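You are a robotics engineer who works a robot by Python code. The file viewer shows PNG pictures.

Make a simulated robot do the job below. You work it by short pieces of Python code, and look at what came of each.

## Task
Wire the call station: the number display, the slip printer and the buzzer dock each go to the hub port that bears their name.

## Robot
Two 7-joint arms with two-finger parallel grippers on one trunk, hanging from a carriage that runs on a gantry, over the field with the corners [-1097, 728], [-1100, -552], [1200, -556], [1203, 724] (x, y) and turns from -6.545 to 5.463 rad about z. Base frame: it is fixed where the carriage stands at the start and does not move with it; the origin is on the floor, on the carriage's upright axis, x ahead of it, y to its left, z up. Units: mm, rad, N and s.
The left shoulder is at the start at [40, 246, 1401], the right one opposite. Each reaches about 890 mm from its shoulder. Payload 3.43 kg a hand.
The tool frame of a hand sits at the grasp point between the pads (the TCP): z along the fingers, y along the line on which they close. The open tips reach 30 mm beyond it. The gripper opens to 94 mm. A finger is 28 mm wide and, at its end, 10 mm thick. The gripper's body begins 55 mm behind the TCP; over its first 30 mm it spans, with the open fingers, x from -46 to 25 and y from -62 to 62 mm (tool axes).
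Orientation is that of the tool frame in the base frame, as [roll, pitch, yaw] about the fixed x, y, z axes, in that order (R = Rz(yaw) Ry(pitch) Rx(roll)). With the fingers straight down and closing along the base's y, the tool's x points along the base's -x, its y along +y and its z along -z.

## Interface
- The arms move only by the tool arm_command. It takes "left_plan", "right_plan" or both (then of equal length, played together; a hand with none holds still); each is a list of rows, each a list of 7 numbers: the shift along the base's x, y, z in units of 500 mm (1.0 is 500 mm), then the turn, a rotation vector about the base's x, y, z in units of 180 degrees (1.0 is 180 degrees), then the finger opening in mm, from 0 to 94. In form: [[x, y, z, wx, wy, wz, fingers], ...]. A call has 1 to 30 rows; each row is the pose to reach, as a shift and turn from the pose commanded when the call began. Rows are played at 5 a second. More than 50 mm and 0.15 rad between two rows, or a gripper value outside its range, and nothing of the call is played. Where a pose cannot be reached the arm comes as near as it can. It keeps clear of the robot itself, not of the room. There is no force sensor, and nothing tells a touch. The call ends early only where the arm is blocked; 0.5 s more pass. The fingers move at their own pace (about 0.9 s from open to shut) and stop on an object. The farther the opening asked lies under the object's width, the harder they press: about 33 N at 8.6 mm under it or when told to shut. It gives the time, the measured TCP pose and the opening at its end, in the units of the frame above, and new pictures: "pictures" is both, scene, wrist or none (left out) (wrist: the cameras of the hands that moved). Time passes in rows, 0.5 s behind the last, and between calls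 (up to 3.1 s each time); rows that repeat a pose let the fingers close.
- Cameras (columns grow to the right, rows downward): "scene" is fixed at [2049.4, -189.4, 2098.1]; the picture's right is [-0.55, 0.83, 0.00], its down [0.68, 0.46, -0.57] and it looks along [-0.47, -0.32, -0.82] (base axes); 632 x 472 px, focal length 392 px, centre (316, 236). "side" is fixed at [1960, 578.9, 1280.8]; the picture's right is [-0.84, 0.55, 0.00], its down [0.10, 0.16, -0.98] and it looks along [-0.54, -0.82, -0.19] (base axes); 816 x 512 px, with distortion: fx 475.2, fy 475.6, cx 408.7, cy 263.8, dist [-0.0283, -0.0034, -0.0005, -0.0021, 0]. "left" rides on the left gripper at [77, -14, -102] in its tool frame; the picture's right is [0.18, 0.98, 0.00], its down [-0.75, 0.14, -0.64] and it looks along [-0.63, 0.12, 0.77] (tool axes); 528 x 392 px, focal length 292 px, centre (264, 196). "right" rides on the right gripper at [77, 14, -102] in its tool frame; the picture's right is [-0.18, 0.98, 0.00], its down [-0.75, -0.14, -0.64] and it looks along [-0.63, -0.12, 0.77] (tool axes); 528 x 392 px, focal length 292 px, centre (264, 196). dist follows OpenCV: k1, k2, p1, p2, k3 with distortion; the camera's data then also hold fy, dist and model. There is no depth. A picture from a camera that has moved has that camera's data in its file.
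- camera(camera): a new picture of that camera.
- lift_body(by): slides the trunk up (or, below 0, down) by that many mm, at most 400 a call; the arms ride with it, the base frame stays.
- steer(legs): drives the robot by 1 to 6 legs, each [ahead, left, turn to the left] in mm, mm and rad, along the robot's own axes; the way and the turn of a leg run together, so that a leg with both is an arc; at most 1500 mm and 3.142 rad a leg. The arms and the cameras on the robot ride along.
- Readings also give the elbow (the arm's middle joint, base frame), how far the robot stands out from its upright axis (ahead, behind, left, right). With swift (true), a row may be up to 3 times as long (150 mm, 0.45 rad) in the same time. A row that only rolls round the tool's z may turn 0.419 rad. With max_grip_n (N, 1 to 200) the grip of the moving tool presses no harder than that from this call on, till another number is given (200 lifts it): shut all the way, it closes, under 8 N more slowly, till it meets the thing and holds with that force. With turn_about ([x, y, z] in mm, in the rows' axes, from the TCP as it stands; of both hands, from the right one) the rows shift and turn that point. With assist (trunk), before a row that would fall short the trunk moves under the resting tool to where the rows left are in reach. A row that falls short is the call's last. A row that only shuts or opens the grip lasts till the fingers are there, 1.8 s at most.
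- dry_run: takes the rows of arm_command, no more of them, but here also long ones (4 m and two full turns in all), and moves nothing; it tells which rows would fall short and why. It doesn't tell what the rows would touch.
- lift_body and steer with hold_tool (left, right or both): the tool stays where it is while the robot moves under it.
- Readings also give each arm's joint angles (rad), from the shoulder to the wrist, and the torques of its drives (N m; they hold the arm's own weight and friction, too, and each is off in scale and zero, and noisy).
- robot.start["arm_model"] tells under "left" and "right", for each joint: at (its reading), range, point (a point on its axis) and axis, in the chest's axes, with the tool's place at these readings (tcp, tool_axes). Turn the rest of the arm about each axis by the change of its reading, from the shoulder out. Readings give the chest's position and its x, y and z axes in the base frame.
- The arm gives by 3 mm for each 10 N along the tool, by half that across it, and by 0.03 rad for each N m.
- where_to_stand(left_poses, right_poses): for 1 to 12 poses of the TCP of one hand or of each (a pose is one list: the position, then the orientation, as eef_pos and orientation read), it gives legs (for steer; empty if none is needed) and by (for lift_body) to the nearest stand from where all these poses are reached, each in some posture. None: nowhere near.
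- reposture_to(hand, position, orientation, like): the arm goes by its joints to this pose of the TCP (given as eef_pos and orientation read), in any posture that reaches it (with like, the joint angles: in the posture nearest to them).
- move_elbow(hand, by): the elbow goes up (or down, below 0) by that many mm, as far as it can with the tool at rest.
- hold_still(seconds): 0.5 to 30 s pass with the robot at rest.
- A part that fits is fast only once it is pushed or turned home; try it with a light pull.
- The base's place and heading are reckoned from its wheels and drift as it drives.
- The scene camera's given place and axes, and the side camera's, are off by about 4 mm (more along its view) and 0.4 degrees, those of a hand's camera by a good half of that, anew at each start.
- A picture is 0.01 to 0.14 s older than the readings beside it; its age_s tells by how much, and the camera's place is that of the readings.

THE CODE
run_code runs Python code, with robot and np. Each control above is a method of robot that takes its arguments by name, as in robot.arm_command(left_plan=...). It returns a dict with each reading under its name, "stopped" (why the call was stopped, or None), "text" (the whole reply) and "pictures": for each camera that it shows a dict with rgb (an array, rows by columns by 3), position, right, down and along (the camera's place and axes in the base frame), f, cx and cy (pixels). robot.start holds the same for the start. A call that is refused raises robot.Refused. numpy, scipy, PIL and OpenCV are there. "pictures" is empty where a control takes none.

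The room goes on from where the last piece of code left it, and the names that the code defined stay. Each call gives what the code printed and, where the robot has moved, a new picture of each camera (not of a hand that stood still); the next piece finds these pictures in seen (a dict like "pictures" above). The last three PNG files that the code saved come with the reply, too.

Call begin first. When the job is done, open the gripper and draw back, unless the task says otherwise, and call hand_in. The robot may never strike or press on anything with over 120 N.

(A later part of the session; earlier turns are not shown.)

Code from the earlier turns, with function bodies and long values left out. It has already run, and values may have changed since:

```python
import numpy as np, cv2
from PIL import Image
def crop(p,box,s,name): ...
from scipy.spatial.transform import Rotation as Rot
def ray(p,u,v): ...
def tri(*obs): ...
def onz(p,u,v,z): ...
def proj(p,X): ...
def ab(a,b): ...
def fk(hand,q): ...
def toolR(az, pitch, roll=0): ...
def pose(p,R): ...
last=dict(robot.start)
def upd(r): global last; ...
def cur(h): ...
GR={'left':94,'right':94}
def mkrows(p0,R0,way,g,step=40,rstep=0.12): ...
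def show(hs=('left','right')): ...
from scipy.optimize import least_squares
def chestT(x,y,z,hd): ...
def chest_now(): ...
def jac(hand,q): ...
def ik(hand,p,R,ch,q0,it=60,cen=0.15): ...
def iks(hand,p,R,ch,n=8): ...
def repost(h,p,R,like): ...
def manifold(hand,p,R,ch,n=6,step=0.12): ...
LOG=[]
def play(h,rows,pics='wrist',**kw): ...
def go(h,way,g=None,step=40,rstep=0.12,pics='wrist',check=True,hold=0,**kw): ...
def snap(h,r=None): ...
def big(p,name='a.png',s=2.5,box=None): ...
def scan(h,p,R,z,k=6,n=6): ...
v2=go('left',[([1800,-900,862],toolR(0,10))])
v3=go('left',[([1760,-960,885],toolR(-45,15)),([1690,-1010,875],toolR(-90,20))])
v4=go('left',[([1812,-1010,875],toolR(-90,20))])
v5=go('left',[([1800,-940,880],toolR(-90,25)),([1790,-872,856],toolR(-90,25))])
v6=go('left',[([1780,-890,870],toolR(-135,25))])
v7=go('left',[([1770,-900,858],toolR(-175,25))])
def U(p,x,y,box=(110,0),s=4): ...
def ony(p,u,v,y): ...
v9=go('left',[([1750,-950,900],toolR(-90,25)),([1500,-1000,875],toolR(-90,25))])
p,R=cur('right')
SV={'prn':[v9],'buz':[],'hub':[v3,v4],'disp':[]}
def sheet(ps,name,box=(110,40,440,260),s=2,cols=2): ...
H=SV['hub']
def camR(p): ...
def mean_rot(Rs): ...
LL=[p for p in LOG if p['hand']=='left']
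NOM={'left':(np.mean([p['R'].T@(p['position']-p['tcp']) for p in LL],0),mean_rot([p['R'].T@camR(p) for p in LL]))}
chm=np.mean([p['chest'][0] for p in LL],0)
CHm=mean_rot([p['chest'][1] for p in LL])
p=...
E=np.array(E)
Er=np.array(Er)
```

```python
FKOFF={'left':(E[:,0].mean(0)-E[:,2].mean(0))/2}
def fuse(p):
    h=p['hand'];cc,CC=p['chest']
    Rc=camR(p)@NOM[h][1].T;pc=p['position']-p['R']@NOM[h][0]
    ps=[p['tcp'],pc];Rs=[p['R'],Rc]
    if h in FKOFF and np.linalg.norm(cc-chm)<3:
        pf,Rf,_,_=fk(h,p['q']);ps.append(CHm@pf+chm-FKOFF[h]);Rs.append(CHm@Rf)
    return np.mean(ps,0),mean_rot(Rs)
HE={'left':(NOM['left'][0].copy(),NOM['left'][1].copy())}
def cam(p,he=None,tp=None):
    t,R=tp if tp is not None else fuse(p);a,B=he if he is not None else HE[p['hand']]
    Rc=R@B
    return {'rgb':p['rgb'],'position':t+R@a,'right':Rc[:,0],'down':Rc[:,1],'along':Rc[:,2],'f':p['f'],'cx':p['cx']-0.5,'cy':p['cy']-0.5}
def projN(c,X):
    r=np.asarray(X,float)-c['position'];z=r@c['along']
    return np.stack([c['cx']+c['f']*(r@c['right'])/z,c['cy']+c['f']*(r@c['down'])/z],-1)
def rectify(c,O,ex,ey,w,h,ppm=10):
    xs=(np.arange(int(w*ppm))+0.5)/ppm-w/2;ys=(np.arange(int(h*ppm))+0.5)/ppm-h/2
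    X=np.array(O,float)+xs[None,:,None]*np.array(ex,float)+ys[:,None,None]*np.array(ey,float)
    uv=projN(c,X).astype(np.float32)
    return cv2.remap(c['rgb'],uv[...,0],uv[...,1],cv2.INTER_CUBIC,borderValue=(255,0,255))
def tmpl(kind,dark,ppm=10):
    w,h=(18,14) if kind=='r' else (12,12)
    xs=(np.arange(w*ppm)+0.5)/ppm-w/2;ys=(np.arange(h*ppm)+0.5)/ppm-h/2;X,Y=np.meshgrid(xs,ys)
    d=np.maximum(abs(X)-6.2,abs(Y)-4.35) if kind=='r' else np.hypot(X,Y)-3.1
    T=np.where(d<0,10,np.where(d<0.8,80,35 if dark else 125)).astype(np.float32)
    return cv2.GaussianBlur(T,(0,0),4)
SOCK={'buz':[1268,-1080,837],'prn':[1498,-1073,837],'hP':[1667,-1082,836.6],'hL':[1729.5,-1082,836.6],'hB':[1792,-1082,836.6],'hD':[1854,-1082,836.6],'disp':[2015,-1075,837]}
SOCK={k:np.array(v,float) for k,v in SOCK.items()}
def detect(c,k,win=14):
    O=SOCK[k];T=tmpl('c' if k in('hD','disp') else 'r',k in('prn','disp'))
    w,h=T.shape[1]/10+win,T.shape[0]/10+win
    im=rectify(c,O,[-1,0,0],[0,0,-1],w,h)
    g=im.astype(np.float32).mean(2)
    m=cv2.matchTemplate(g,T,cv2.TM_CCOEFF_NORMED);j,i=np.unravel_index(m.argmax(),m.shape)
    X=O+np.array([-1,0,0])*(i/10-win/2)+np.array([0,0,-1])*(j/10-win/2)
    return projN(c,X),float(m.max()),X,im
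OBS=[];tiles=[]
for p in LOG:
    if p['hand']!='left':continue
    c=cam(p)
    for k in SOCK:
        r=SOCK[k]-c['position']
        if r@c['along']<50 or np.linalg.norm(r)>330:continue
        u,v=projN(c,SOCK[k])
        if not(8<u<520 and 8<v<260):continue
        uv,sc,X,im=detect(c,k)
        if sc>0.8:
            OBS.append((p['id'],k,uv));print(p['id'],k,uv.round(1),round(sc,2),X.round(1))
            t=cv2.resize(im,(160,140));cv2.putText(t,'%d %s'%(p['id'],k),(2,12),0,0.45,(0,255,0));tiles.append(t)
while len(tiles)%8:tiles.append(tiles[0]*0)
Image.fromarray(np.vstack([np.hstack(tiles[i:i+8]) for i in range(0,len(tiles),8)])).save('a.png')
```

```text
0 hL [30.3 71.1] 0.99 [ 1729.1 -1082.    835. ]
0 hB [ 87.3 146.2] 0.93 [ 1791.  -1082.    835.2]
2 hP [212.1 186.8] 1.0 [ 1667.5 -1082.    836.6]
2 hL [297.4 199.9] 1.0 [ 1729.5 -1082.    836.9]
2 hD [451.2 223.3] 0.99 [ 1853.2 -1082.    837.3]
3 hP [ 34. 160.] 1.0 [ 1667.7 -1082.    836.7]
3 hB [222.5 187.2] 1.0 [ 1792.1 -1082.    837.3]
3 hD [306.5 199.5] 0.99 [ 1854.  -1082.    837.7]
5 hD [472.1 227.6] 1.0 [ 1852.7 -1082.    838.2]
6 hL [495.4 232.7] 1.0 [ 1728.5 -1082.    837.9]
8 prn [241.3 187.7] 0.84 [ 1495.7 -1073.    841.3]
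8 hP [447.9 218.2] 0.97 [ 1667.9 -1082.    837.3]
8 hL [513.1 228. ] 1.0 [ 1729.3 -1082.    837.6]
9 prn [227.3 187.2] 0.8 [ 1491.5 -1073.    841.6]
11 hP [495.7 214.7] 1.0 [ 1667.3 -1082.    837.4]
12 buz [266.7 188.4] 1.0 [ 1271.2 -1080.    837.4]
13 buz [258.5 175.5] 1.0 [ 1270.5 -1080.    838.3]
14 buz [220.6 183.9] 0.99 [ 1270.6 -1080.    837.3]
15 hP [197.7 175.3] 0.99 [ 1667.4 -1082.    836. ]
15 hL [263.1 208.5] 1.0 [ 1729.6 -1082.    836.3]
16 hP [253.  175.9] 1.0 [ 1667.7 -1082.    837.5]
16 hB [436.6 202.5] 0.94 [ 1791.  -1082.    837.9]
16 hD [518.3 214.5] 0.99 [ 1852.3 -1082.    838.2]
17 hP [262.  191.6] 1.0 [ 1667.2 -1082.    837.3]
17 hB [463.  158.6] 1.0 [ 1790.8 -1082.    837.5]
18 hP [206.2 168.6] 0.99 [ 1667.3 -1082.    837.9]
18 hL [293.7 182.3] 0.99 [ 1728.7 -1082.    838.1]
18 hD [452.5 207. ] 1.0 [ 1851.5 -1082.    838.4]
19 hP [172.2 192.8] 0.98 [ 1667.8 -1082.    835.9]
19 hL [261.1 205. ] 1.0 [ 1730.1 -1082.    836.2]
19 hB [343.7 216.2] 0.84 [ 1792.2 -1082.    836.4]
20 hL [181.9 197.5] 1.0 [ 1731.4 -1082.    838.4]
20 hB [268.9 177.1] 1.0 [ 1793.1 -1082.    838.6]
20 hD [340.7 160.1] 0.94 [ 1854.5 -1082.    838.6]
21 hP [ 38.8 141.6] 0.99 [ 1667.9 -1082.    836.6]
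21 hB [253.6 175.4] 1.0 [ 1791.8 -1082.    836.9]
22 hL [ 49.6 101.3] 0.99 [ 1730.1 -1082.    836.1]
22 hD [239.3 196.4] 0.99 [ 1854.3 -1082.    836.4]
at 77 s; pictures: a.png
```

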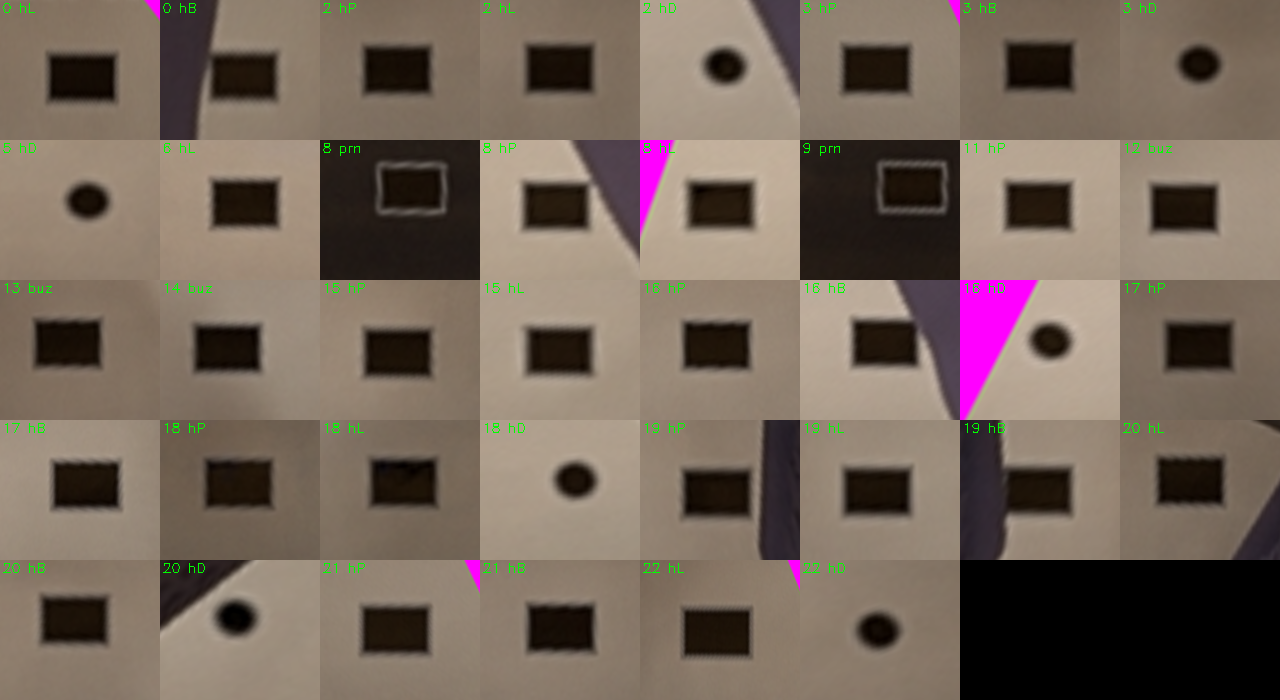

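```python
SOCK['prn']=np.array([1497,-1080,837.]);SOCK['buz'][0]=1270.7
def collect(ids=None):
    O=[]
    for p in LOG:
        if p['hand']!='left' or (ids is not None and p['id'] not in ids):continue
        c=cam(p)
        for k in SOCK:
            r=SOCK[k]-c['position']
            if r@c['along']<50 or np.linalg.norm(r)>330:continue
            u,v=projN(c,SOCK[k])
            if not(8<u<520 and 8<v<260):continue
            uv,sc,X,im=detect(c,k,8)
            if sc>(0.72 if k in('prn','disp') else 0.96): O.append((p['id'],k,uv,0.2))
    return O
OBS=collect();print([(o[0],o[1]) for o in OBS if o[1] in('prn','disp')])
man={'A':[U(v5,705,319),U(v6,575,88),U(v7,315,168)],'B':[U(v5,705,376),U(v6,632,133),U(v7,388,170)],'C1':[U(v5,800,318),U(v6,645,12),U(v7,288,62)],'C2':[U(v5,800,373),U(v6,697,60),U(v7,360,62)],
'A1':[U(v5,652,632),U(v6,890,433),U(v7,922,280)],'B1':[U(v5,648,662),U(v6,920,465),U(v7,993,295)],'D1':[U(v5,712,633),U(v6,962,400),U(v7,970,190)],'E1':[U(v5,708,667),U(v6,990,435),U(v7,1042,210)]}
PT0={k:v.copy() for k,v in SOCK.items()}
MO=[]
for k,o in man.items():
    PT0[k]=tri(*o)[0];MO+=[(p['id'],k,np.array([u,v]),0.7) for p,u,v in o]
def BA(OBS,PT0,h='left',fixhe=False):
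    ks=sorted({o[1] for o in OBS});ids=sorted({o[0] for o in OBS});F={i:fuse(LOG[i]) for i in ids}
    he0=HE[h] if fixhe else NOM[h]
    def unpack(x):
        he=(he0[0]+x[:3],Rot.from_rotvec(x[3:6]/200).as_matrix()@he0[1])
        pts={k:PT0[k]+x[6+3*i:9+3*i] for i,k in enumerate(ks)};n=6+3*len(ks)
        tp={j:(F[j][0]+x[n+6*i:n+6*i+3],Rot.from_rotvec(x[n+6*i+3:n+6*i+6]/200).as_matrix()@F[j][1]) for i,j in enumerate(ids)}
        return he,pts,tp,n
    def res(x):
        he,pts,tp,n=unpack(x);cs={j:cam(LOG[j],he,tp[j]) for j in ids}
        r=[(projN(cs[j],pts[k])-uv)/s for j,k,uv,s in OBS]
        d=x[n:].reshape(-1,6)
        return np.concatenate(r+[x[:3]/(0.01 if fixhe else 2.5),x[3:6]/(0.01 if fixhe else 0.9),(d[:,:3]/0.38).ravel(),(d[:,3:]/0.12).ravel(),x[6:n]/30])
    s=least_squares(res,np.zeros(6+3*len(ks)+6*len(ids)));he,pts,tp,n=unpack(s.x)
    sd=np.sqrt(np.diag(np.linalg.inv(s.jac.T@s.jac)))
    print('chi2',round(2*s.cost,1),'dof',len(s.fun)-len(s.x),'he',s.x[:3].round(2),np.degrees(s.x[3:6]/200).round(2),'sd',sd[:3].round(2),np.degrees(sd[3:6]/200).round(2))
    for i,k in enumerate(ks):print(k,pts[k].round(2),sd[6+3*i:9+3*i].round(2))
    return he,pts,tp
he,PTS,TP=BA(OBS+MO,PT0)
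```

```text
[(8, 'prn'), (9, 'prn'), (10, 'prn'), (11, 'prn')]
chi2 42.5 dof 120 he [-0.88 -0.92 -4.26] [ 0.12  0.01 -0.04] sd [0.44 0.33 0.7 ] [0.06 0.11 0.06]
A [1793.02 -856.45  814.09] [0.39 0.38 0.84]
A1 [1800.23 -922.08  814.07] [0.44 0.54 0.9 ]
B [1795.3  -864.02  814.43] [0.4  0.38 0.85]
B1 [1801.39 -930.02  814.72] [0.45 0.57 0.9 ]
C1 [1803.73 -853.8   814.02] [0.37 0.37 0.84]
C2 [1806.08 -860.6   814.73] [0.37 0.37 0.85]
D1 [1810.64 -922.12  812.56] [0.41 0.53 0.9 ]
E1 [1812.   -929.33  814.28] [0.42 0.56 0.91]
buz [ 1269.71 -1081.36   840.54] [0.37 0.82 0.86]
hB [ 1790.65 -1082.13   840.86] [0.31 0.68 0.74]
hD [ 1852.75 -1082.29   840.98] [0.33 0.37 0.73]
hL [ 1728.48 -1081.91   841.04] [0.3  0.27 0.7 ]
hP [ 1666.4  -1081.58   841.07] [0.33 0.25 0.69]
prn [ 1494.44 -1080.69   841.24] [0.34 0.67 0.8 ]
at 77 s; pictures: none, as the robot has not moved
```

```python
def toolcam(p,he=None): return cam(p,he,(np.zeros(3),np.eye(3)))
def onplane(c,u,v,n,d):
    o,r=ray(c,u,v);n=np.array(n,float);return o+r*(d-n@o)/(n@r)
for nm,h_ in(('nom',NOM['left']),('fit',he)):
    c_=toolcam(v5,h_)
    print(nm,[onplane(c_,*U(v5,x,y)[1:],[0,1,0],s*47.15).round(1) for x,y,s in((246,412,-1),(248,605,-1),(1007,549,1),(933,713,1))])
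big(v9,'a.png',10,(120,90,200,180));big(v9,'b.png',10,(330,125,410,215))
```

```text
nom [array([ 13. , -47.2,  35.7]), array([-14.2, -47.2,  35.1]), array([16.4, 47.1, 27.2]), array([-9.3, 47.2, 27.4])]
fit [array([ 14.3, -47.2,  26.7]), array([-12. , -47.2,  26.2]), array([14.5, 47.1, 25.6]), array([-11.7,  47.2,  25.7])]
at 77 s; pictures: a.png, b.png
```

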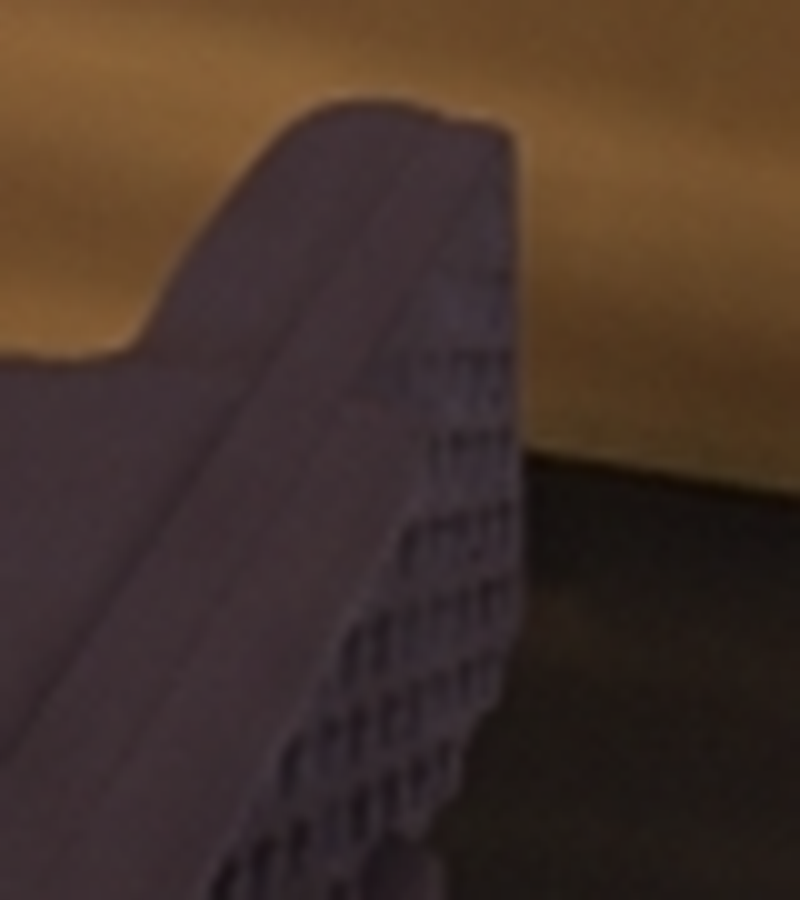

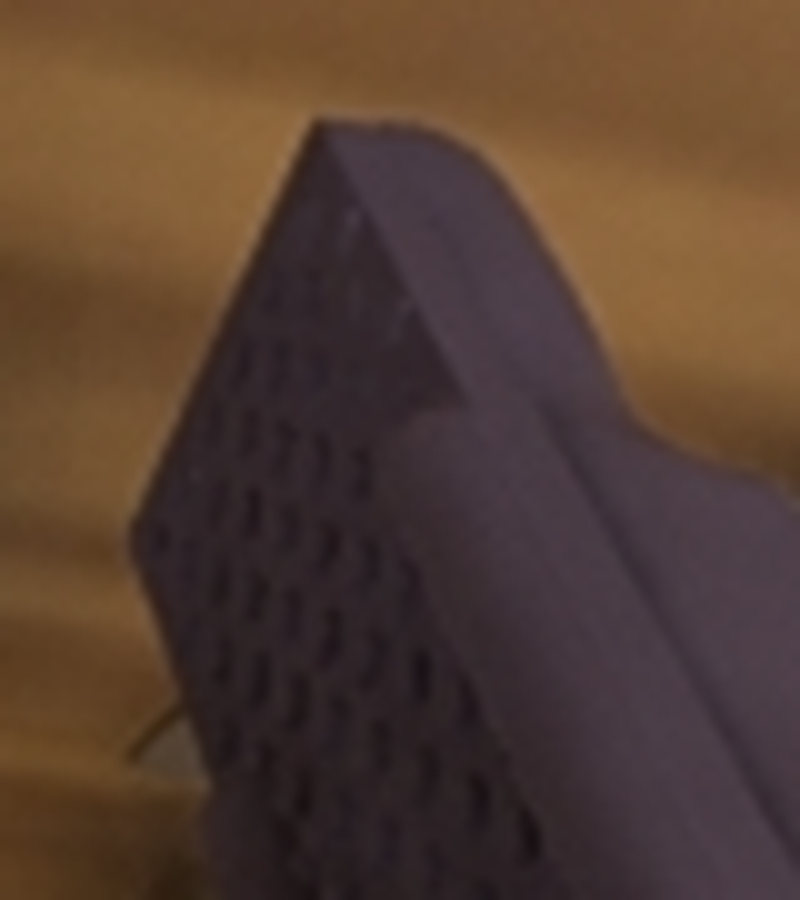

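```python
HE['left']=he
for k in SOCK:
    if k in PTS: SOCK[k]=PTS[k].copy()
SOCK['disp'][2]=841
Rg=toolR(16,10)
f1=go('left',[([1800,-930,890],toolR(-20,15)),([1775,-864,870],Rg)],g=60,hold=4)
f2=go('left',[([1775,-864,870],Rg)],g=30,hold=4)
f3=go('left',[([1775,-864,870],Rg)],g=10,hold=4)
for p in(f1,f2,f3):pass
big(f1,'a.png',7,(160,80,370,200));big(f2,'b.png',7,(160,80,370,200));big(f3,'c.png',7,(160,80,370,200))
```

```text
left at [1775.7 -864.6  869.7] err 1.0 mm 0.005 rad gap 59.9 q [0.086, 0.164, 0.449, 1.422, 0.963, -1.499, 0.356] elb [1518.5, -626.2, 1076.6]
left at [1775.4 -864.6  869.5] err 0.9 mm 0.010 rad gap 30.2 q [0.082, 0.169, 0.436, 1.422, 0.97, -1.497, 0.363] elb [1519.5, -626.2, 1080.3]
left at [1775.8 -862.7  870.4] err 1.6 mm 0.008 rad gap 10.0 q [0.079, 0.155, 0.456, 1.44, 0.958, -1.492, 0.349] elb [1514.3, -623.9, 1079.5]
at 83 s; pictures: scene, left, side, a.png, b.png, c.png
```

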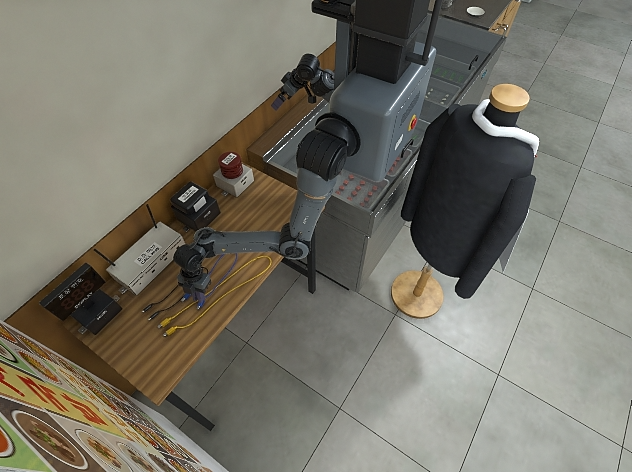

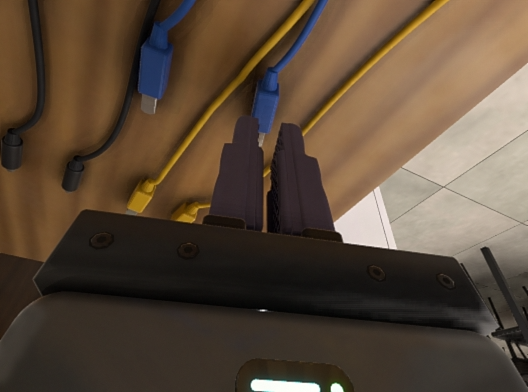

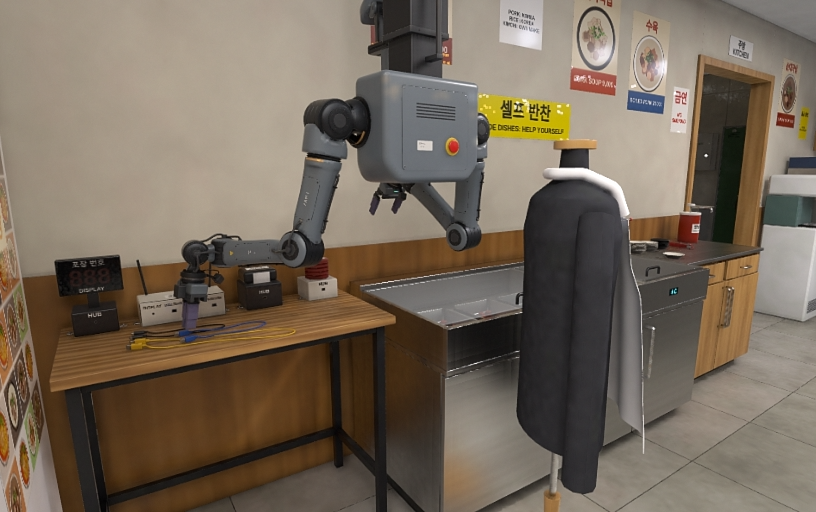

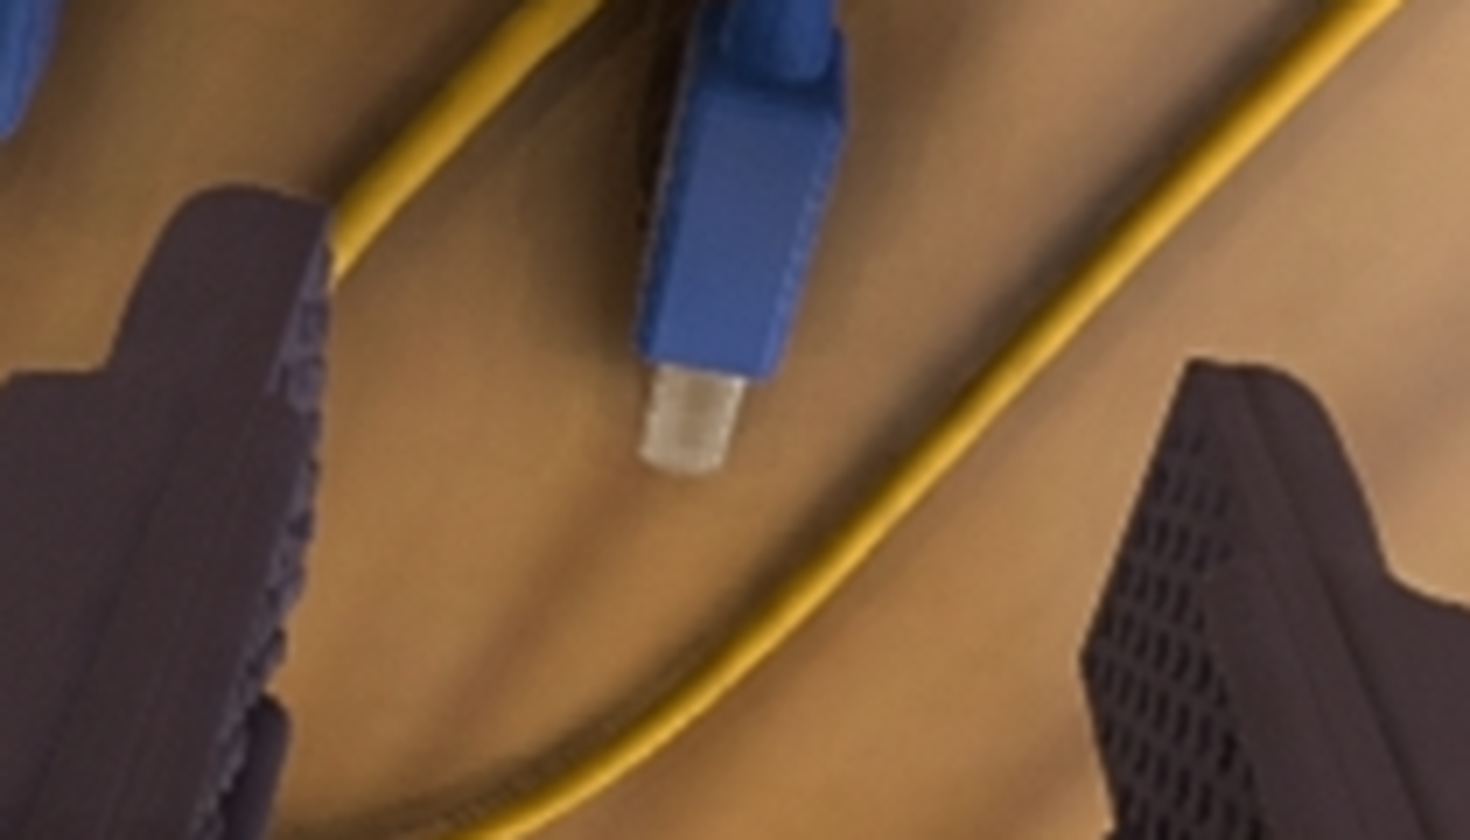

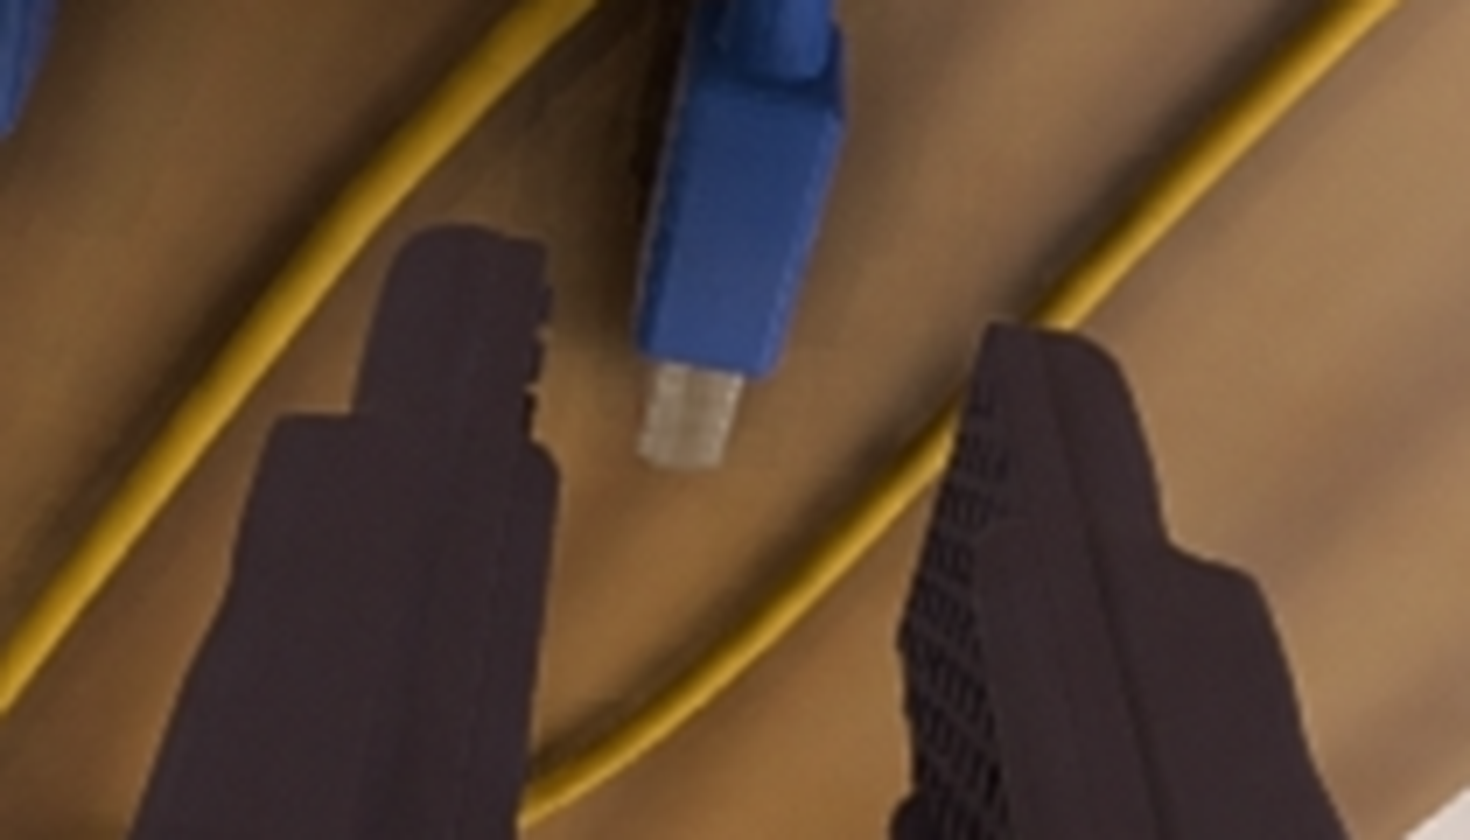

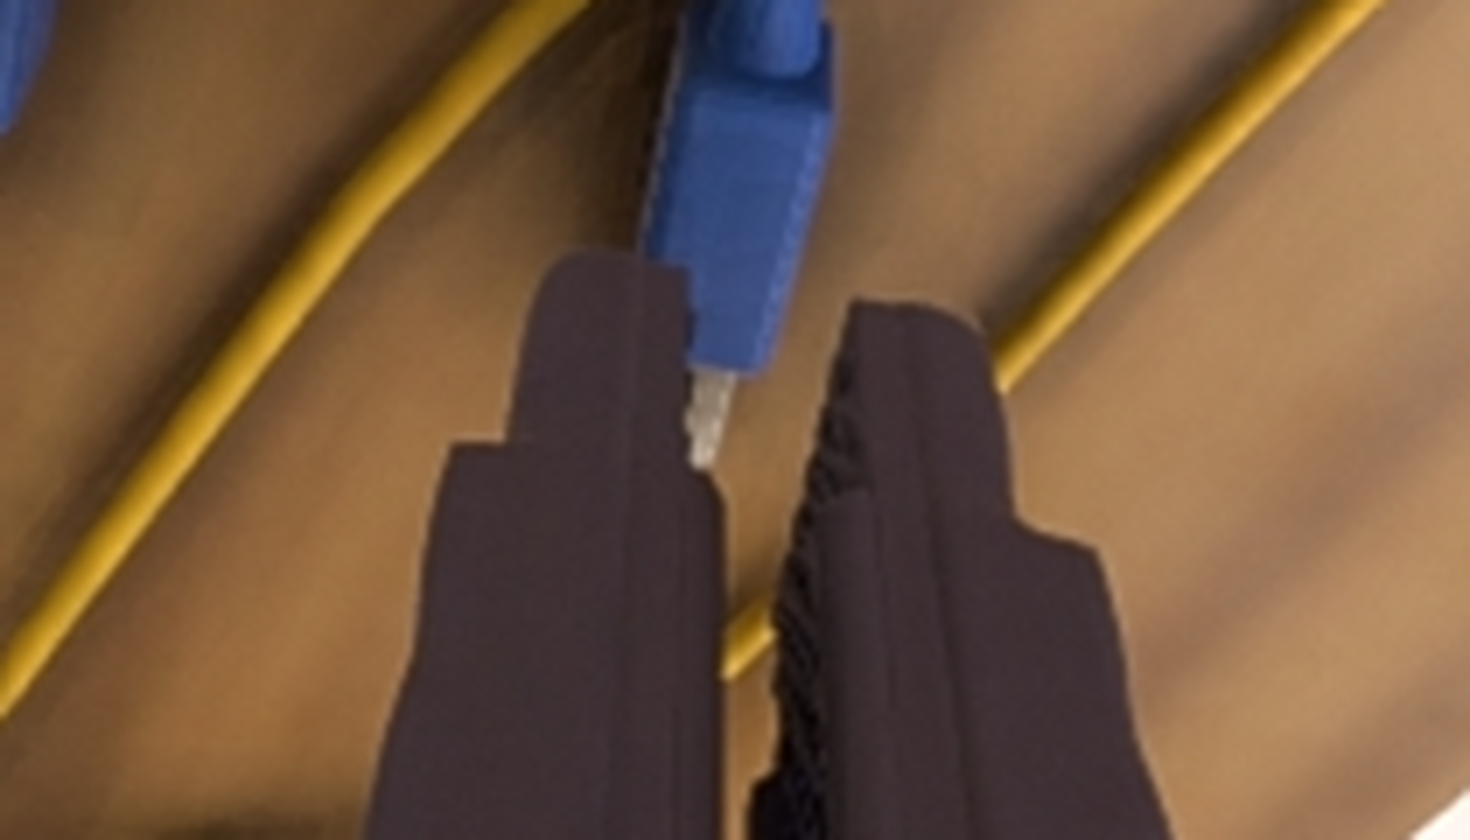

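```python
def shifted(p,dy):
    c_=toolcam(p);c_['position']=c_['position']-np.array([0,dy,0]);return c_
B7=(160,80)
print('R rear',tri(*[(shifted(p,g/2),)+U(p,x,y,b,s)[1:] for p,g,x,y,b,s in((v9,94.3,318,120,(330,125),10),(f1,59.9,1192,358,B7,7),(f2,30.2,990,322,B7,7),(f3,10,853,298,B7,7))]))
print('R front',tri(*[(shifted(p,g/2),)+U(p,x,y,b,s)[1:] for p,g,x,y,b,s in((v9,94.3,130,535,(330,125),10),(f1,59.9,1080,655,B7,7),(f2,30.2,897,635,B7,7))]))
print('L rear',tri(*[(shifted(p,-g/2),)+U(p,x,y,b,s)[1:] for p,g,x,y,b,s in((v9,94.3,513,130,(120,90),10),(f1,59.9,328,203,B7,7),(f2,30.2,545,242,B7,7),(f3,10,688,268,B7,7))]))
# plug model: frame x along plug, y wide axis, z thin axis; origin at shoulder centre
PD=dict(L=26.5,W=16.,T=12.,ml=13.,mw=11.7,mt=8.,ch=2.3)
def plug_edges(d=PD):
    E=[]
    def box(x0,x1,w,t):
        c=[np.array([x,y,z]) for x in(x0,x1) for y in(-w/2,w/2) for z in(-t/2,t/2)]
        for i in range(8):
            for j in range(i+1,8):
                if np.sum(c[i]!=c[j])==1:E.append((c[i],c[j]))
    box(-d['L'],0,d['W'],d['T']);box(0,d['ml']-d['ch'],d['mw'],d['mt'])
    x=d['ml']-d['ch']
    for y in(-d['mw']/2,d['mw']/2):
        for s in(-1,1):E.append((np.array([x,y,s*d['mt']/2]),np.array([d['ml'],y,s*(d['mt']/2-d['ch'])])))
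        E.append((np.array([d['ml'],y,-(d['mt']/2-d['ch'])]),np.array([d['ml'],y,(d['mt']/2-d['ch'])])))
    for s in(-1,1):E.append((np.array([d['ml'],-d['mw']/2,s*(d['mt']/2-d['ch'])]),np.array([d['ml'],d['mw']/2,s*(d['mt']/2-d['ch'])])))
    return E
def plugR(az,roll=0,el=0): return Rot.from_euler('xyz',[roll,-el,az],degrees=True).as_matrix()
def overlay(c,items,ctr=None,half=(50,40),s=8,gain=1.0):
    if ctr is None: ctr=items[0][0]
    u,v=projN(c,ctr) if len(ctr)==3 else ctr
    x0,y0=int(u-half[0]),int(v-half[1]);box=(x0,y0,x0+2*half[0],y0+2*half[1])
    im=np.array(Image.fromarray(c['rgb']).crop(box).resize((2*half[0]*s,2*half[1]*s),Image.LANCZOS))
    im=np.clip(255*(im/255.)**(1/gain),0,255).astype(np.uint8).copy()
    for o,R,E,col in items:
        for a,b in E:
            uv=(projN(c,np.array([o+R@a,o+R@b]))-[x0,y0]+0.5)*s-0.5
            cv2.line(im,tuple((uv[0]*16).astype(int).tolist()),tuple((uv[1]*16).astype(int).tolist()),col,1,cv2.LINE_AA,4)
    return im,(x0,y0)
def grid(ims,name,cols=2):
    ims=list(ims)
    while len(ims)%cols: ims.append(ims[0]*0)
    Image.fromarray(np.vstack([np.hstack(ims[i:i+cols]) for i in range(0,len(ims),cols)])).save(name)
o2=(PTS['A']+PTS['B'])/2-[0,0,5.85];R2=plugR(16,90)
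grid([overlay(cam(p,tp=TP.get(p['id'])),[(o2,R2,plug_edges(),(0,255,0))],ctr=o2-R2[:,0]*8,half=(55,45),s=7)[0] for p in(v5,v7,v2,f1)],'a.png')
```

```text
R rear (array([13.6,  1.2, 28.1]), [0.1, 0.2, 0.1, 0.0])
R front (array([-13.3,   0.9,  27.7]), [0.1, 0.3, 0.4])
L rear (array([13.4, -0.8, 28.7]), [0.1, 0.2, 0.0, 0.1])
at 83 s; pictures: a.png
```

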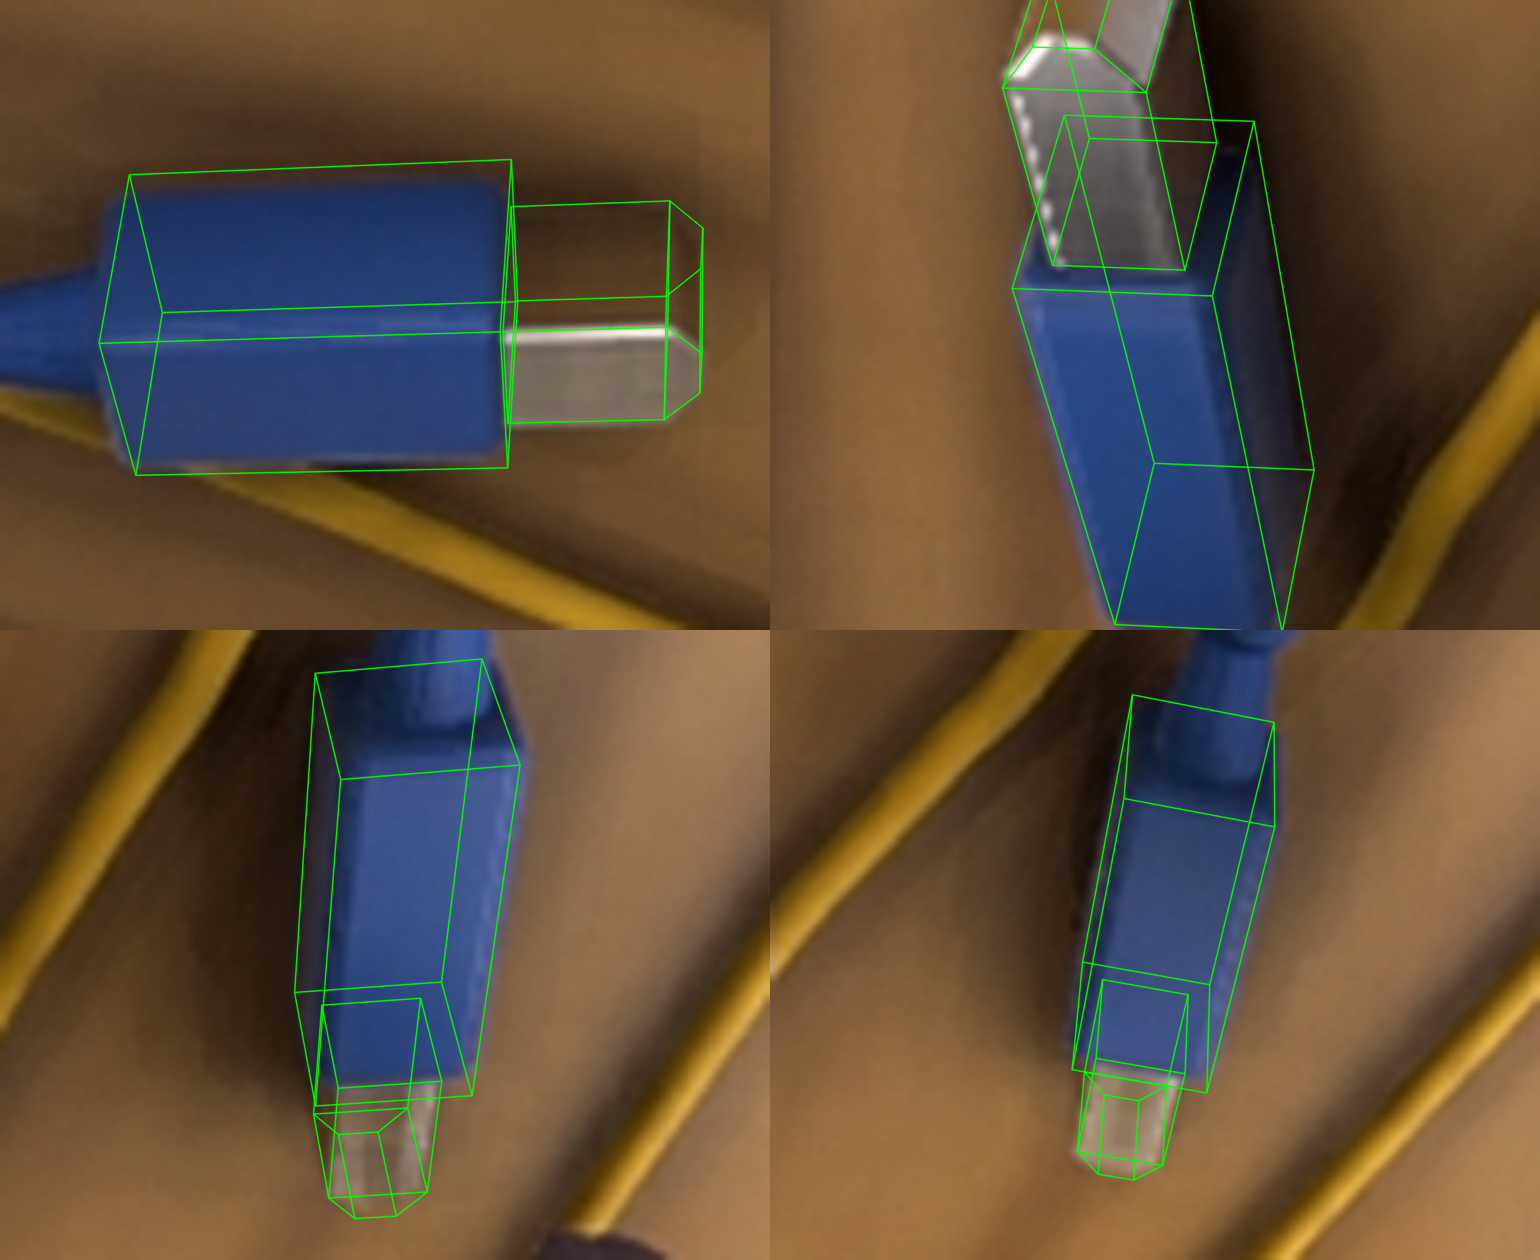

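```python
TZ=800.5;TIP=28.2
PD['T']=12.5
STATE={}
def fcur(h):
    p=STATE.get(h)
    if p is not None and np.allclose(p['tcp'],last[h+'_eef_pos']) and h in NOM: return fuse(p)
    return cur(h)
def go(h,way,g=None,step=40,rstep=0.12,pics='wrist',check=True,hold=0,quiet=False,**kw):
    if g is None:g=GR[h]
    rows=mkrows(*fcur(h),way,g,step,rstep);rows+= [rows[-1]]*hold
    if check:
        t=robot.dry_run(**{h+'_plan':rows})['text']
        if 'every row is in reach' not in t: print('DRY:',t);raise RuntimeError('not in reach')
    GR[h]=g
    r=play(h,rows,'wrist',**kw);s=snap(h,r);STATE[h]=s
    p,R=fcur(h);e=p-way[-1][0];ea=np.degrees(Rot.from_matrix(R@way[-1][1].T).as_rotvec())
    if not quiet: print(h,'#%d'%s['id'],'at',p.round(1),'err',e.round(1),ea.round(1),'gap',last[h+'_finger_gap'],'q',last[h+'_joint angles'],'elb',last[h+'_elbow'])
    return s
def rel(h,ds,g=None,rv=(0,0,0),quiet=False,**kw):
    # ds: list of cumulative shifts (mm), one per row
    if g is None:g=GR[h]
    gs=g if isinstance(g,(list,tuple)) else [g]*len(ds)
    rows=[[float(x)/500 for x in d]+[float(x)/180 for x in rv]+[float(gg)] for d,gg in zip(ds,gs)];GR[h]=gs[-1]
    r=play(h,rows,'wrist',**kw);s=snap(h,r);STATE[h]=s;p,R=fcur(h)
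    if not quiet:print(h,'#%d'%s['id'],'at',p.round(1),'gap',last[h+'_finger_gap'],'tq',last[h+'_joint torques'])
    return s
def topview(c,ctr,z,w=80,h=60,ppm=10,gain=1.0):
    im=rectify(c,[ctr[0],ctr[1],z],[1,0,0],[0,-1,0],w,h,ppm)
    im=np.clip(255*(im/255.)**(1/gain),0,255).astype(np.uint8).copy()
    for x in range(int(np.ceil((ctr[0]-w/2)/10))*10,int(ctr[0]+w/2)+1,10):
        u=int((x-ctr[0]+w/2)*ppm);cv2.putText(im,str(x),(u-18,12),0,0.4,(255,255,255))
        for y in range(int(np.ceil((ctr[1]-h/2)/10))*10,int(ctr[1]+h/2)+1,10):
            v=int((ctr[1]+h/2-y)*ppm);cv2.drawMarker(im,(u,v),(0,255,0),cv2.MARKER_CROSS,7);cv2.putText(im,str(y),(0,v+4),0,0.4,(255,255,255))
    return im
s=go('left',[([1787,-927,865],toolR(5,0))],g=32)
o1=np.array([1800.8,-926,808.5]);R1=plugR(4,90)
grid([topview(cam(p,tp=TP.get(p['id'])),(1790,-926),816,70,50) for p in(s,v5)]+[cv2.resize(overlay(cam(p,tp=TP.get(p['id'])),[(o1,R1,plug_edges(),(0,255,0))],ctr=o1-R1[:,0]*8,half=(56,40),s=7)[0],(700,500)) for p in(s,v5)],'a.png')
```

```text
left #26 at [1786.1 -929.2  864.4] err [-0.9 -2.2 -0.6] [0.1 0.3 0. ] gap 32.2 q [0.321, 0.176, 0.595, 1.164, 0.731, -1.517, 0.239] elb [1532.0, -698.1, 1100.9]
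at 84 s; pictures: scene, left, side, a.png
```

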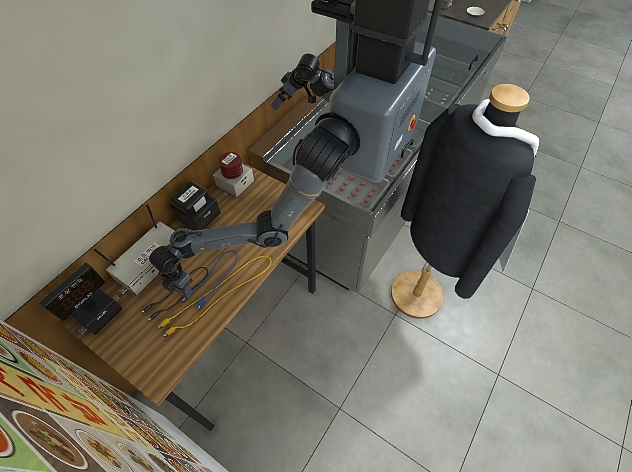

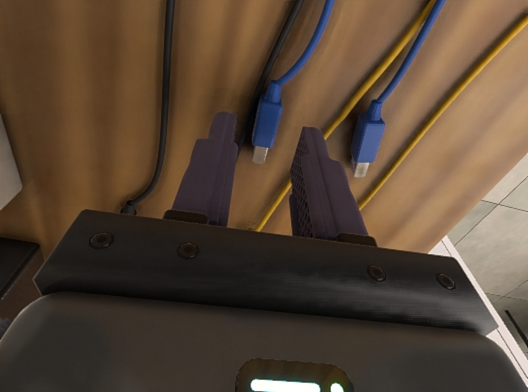

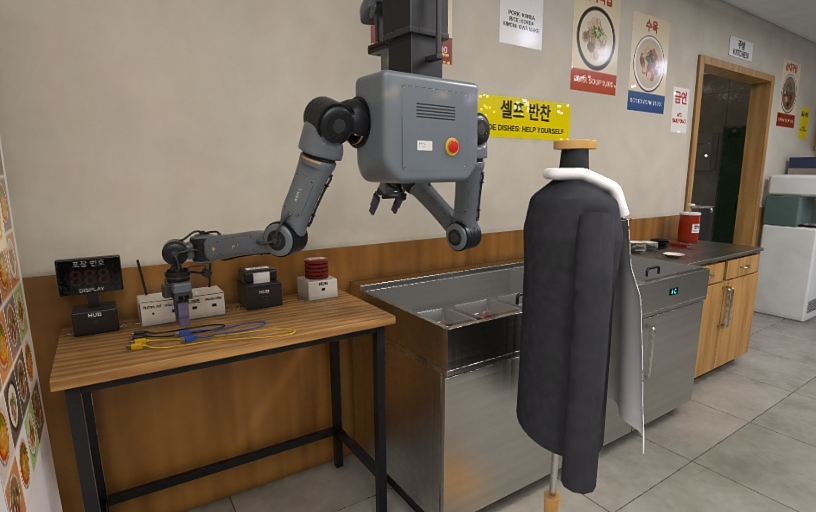

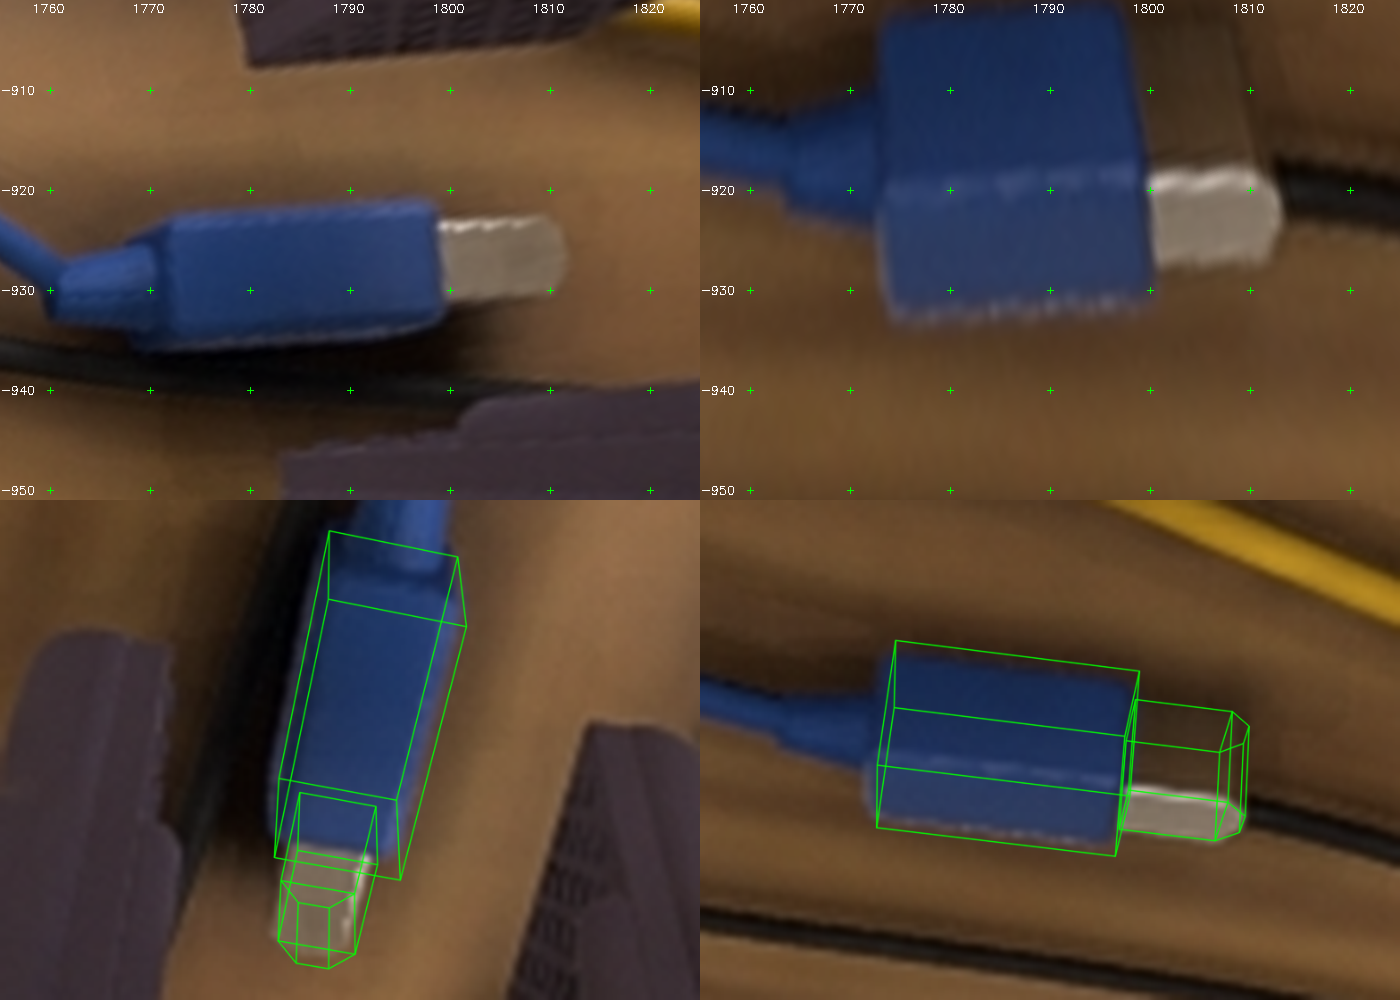

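```python
TZ=799.8
Rg=toolR(4,0);pg=np.array([1787,-927.7,837.5])
s=go('left',[(pg+[0,0,8],Rg)],step=10)
s0=go('left',[(pg,Rg)],step=4)
s1=rel('left',[[0,0,0]]*3,g=0,max_grip_n=20)
s2=rel('left',[[0,0,5],[0,0,12],[0,0,20],[0,0,30]])
sheet([s0,s1,s2],'a.png',box=(190,50,340,200),s=3.5,cols=3)
```

```text
left #27 at [1787.  -926.1  846.2] err [-0.   1.6  0.7] [-0.3  0.1 -0.2] gap 32.2 q [0.337, 0.155, 0.653, 1.115, 0.684, -1.443, 0.222] elb [1528.3, -703.2, 1102.4]
left #28 at [1786.8 -929.1  837.6] err [-0.2 -1.4  0.1] [ 0.4 -0.1 -0.2] gap 32.2 q [0.354, 0.161, 0.651, 1.068, 0.675, -1.415, 0.234] elb [1526.1, -707.9, 1105.7]
left #29 at [1786.4 -928.7  837.7] gap 12.1 tq [13.25, 8.85, -1.14, 10.32, -0.05, -0.08, -0.05]
left #30 at [1785.7 -928.2  868.3] gap 12.1 tq [13.29, 9.53, -0.71, 10.19, -0.11, -0.1, 0.0]
at 89 s; pictures: scene, left, side, a.png
```

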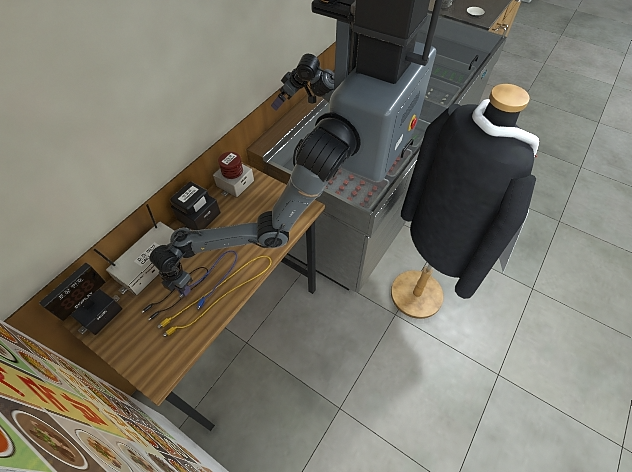

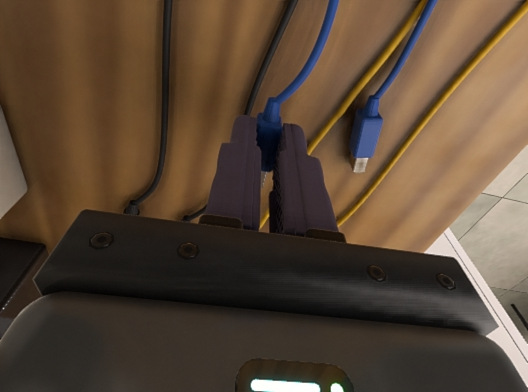

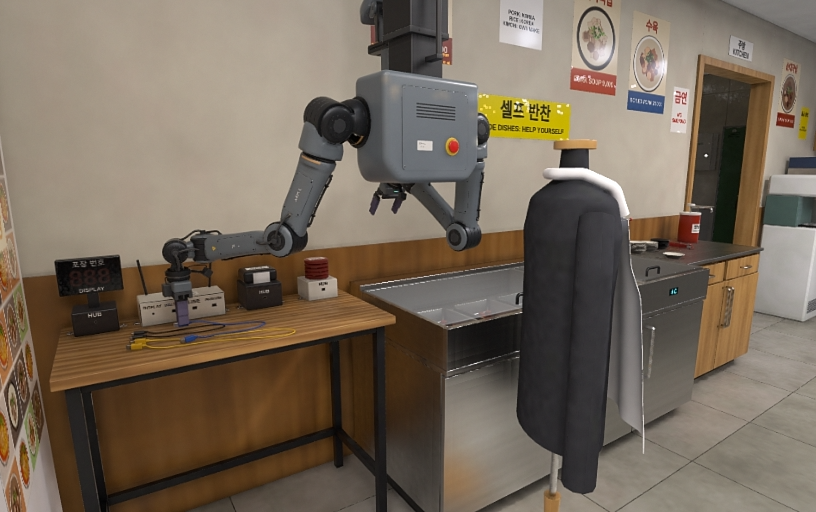

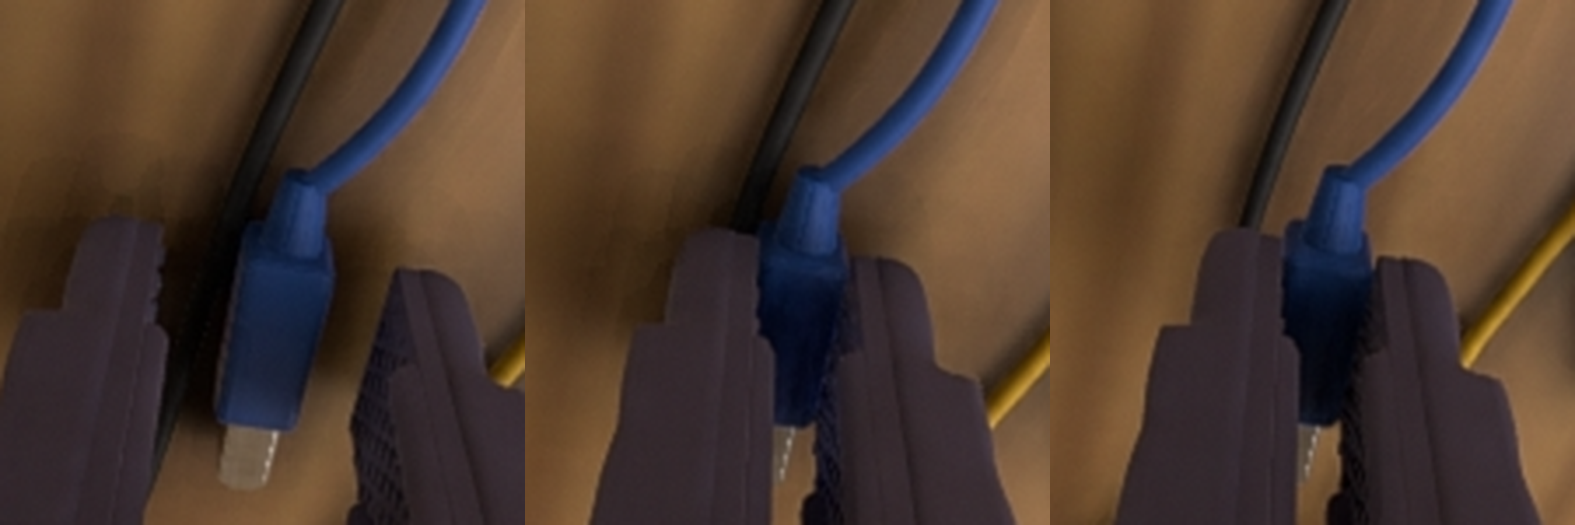

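```python
s=go('left',[([1770,-945,880],toolR(-10,0)),([1690,-985,880],toolR(-55,0)),([1590,-985,880],toolR(-90,0)),([1570,-985,862],toolR(-90,0,48))],step=25)
```

```text
left #31 at [1570.5 -985.   860.2] err [ 0.5  0.  -1.8] [-0.1  0.4  0.3] gap 12.1 q [0.435, 0.522, -1.103, 1.323, 0.4, -1.744, 0.368] elb [1599.2, -705.0, 1134.9]
at 94 s; pictures: scene, left, side
```

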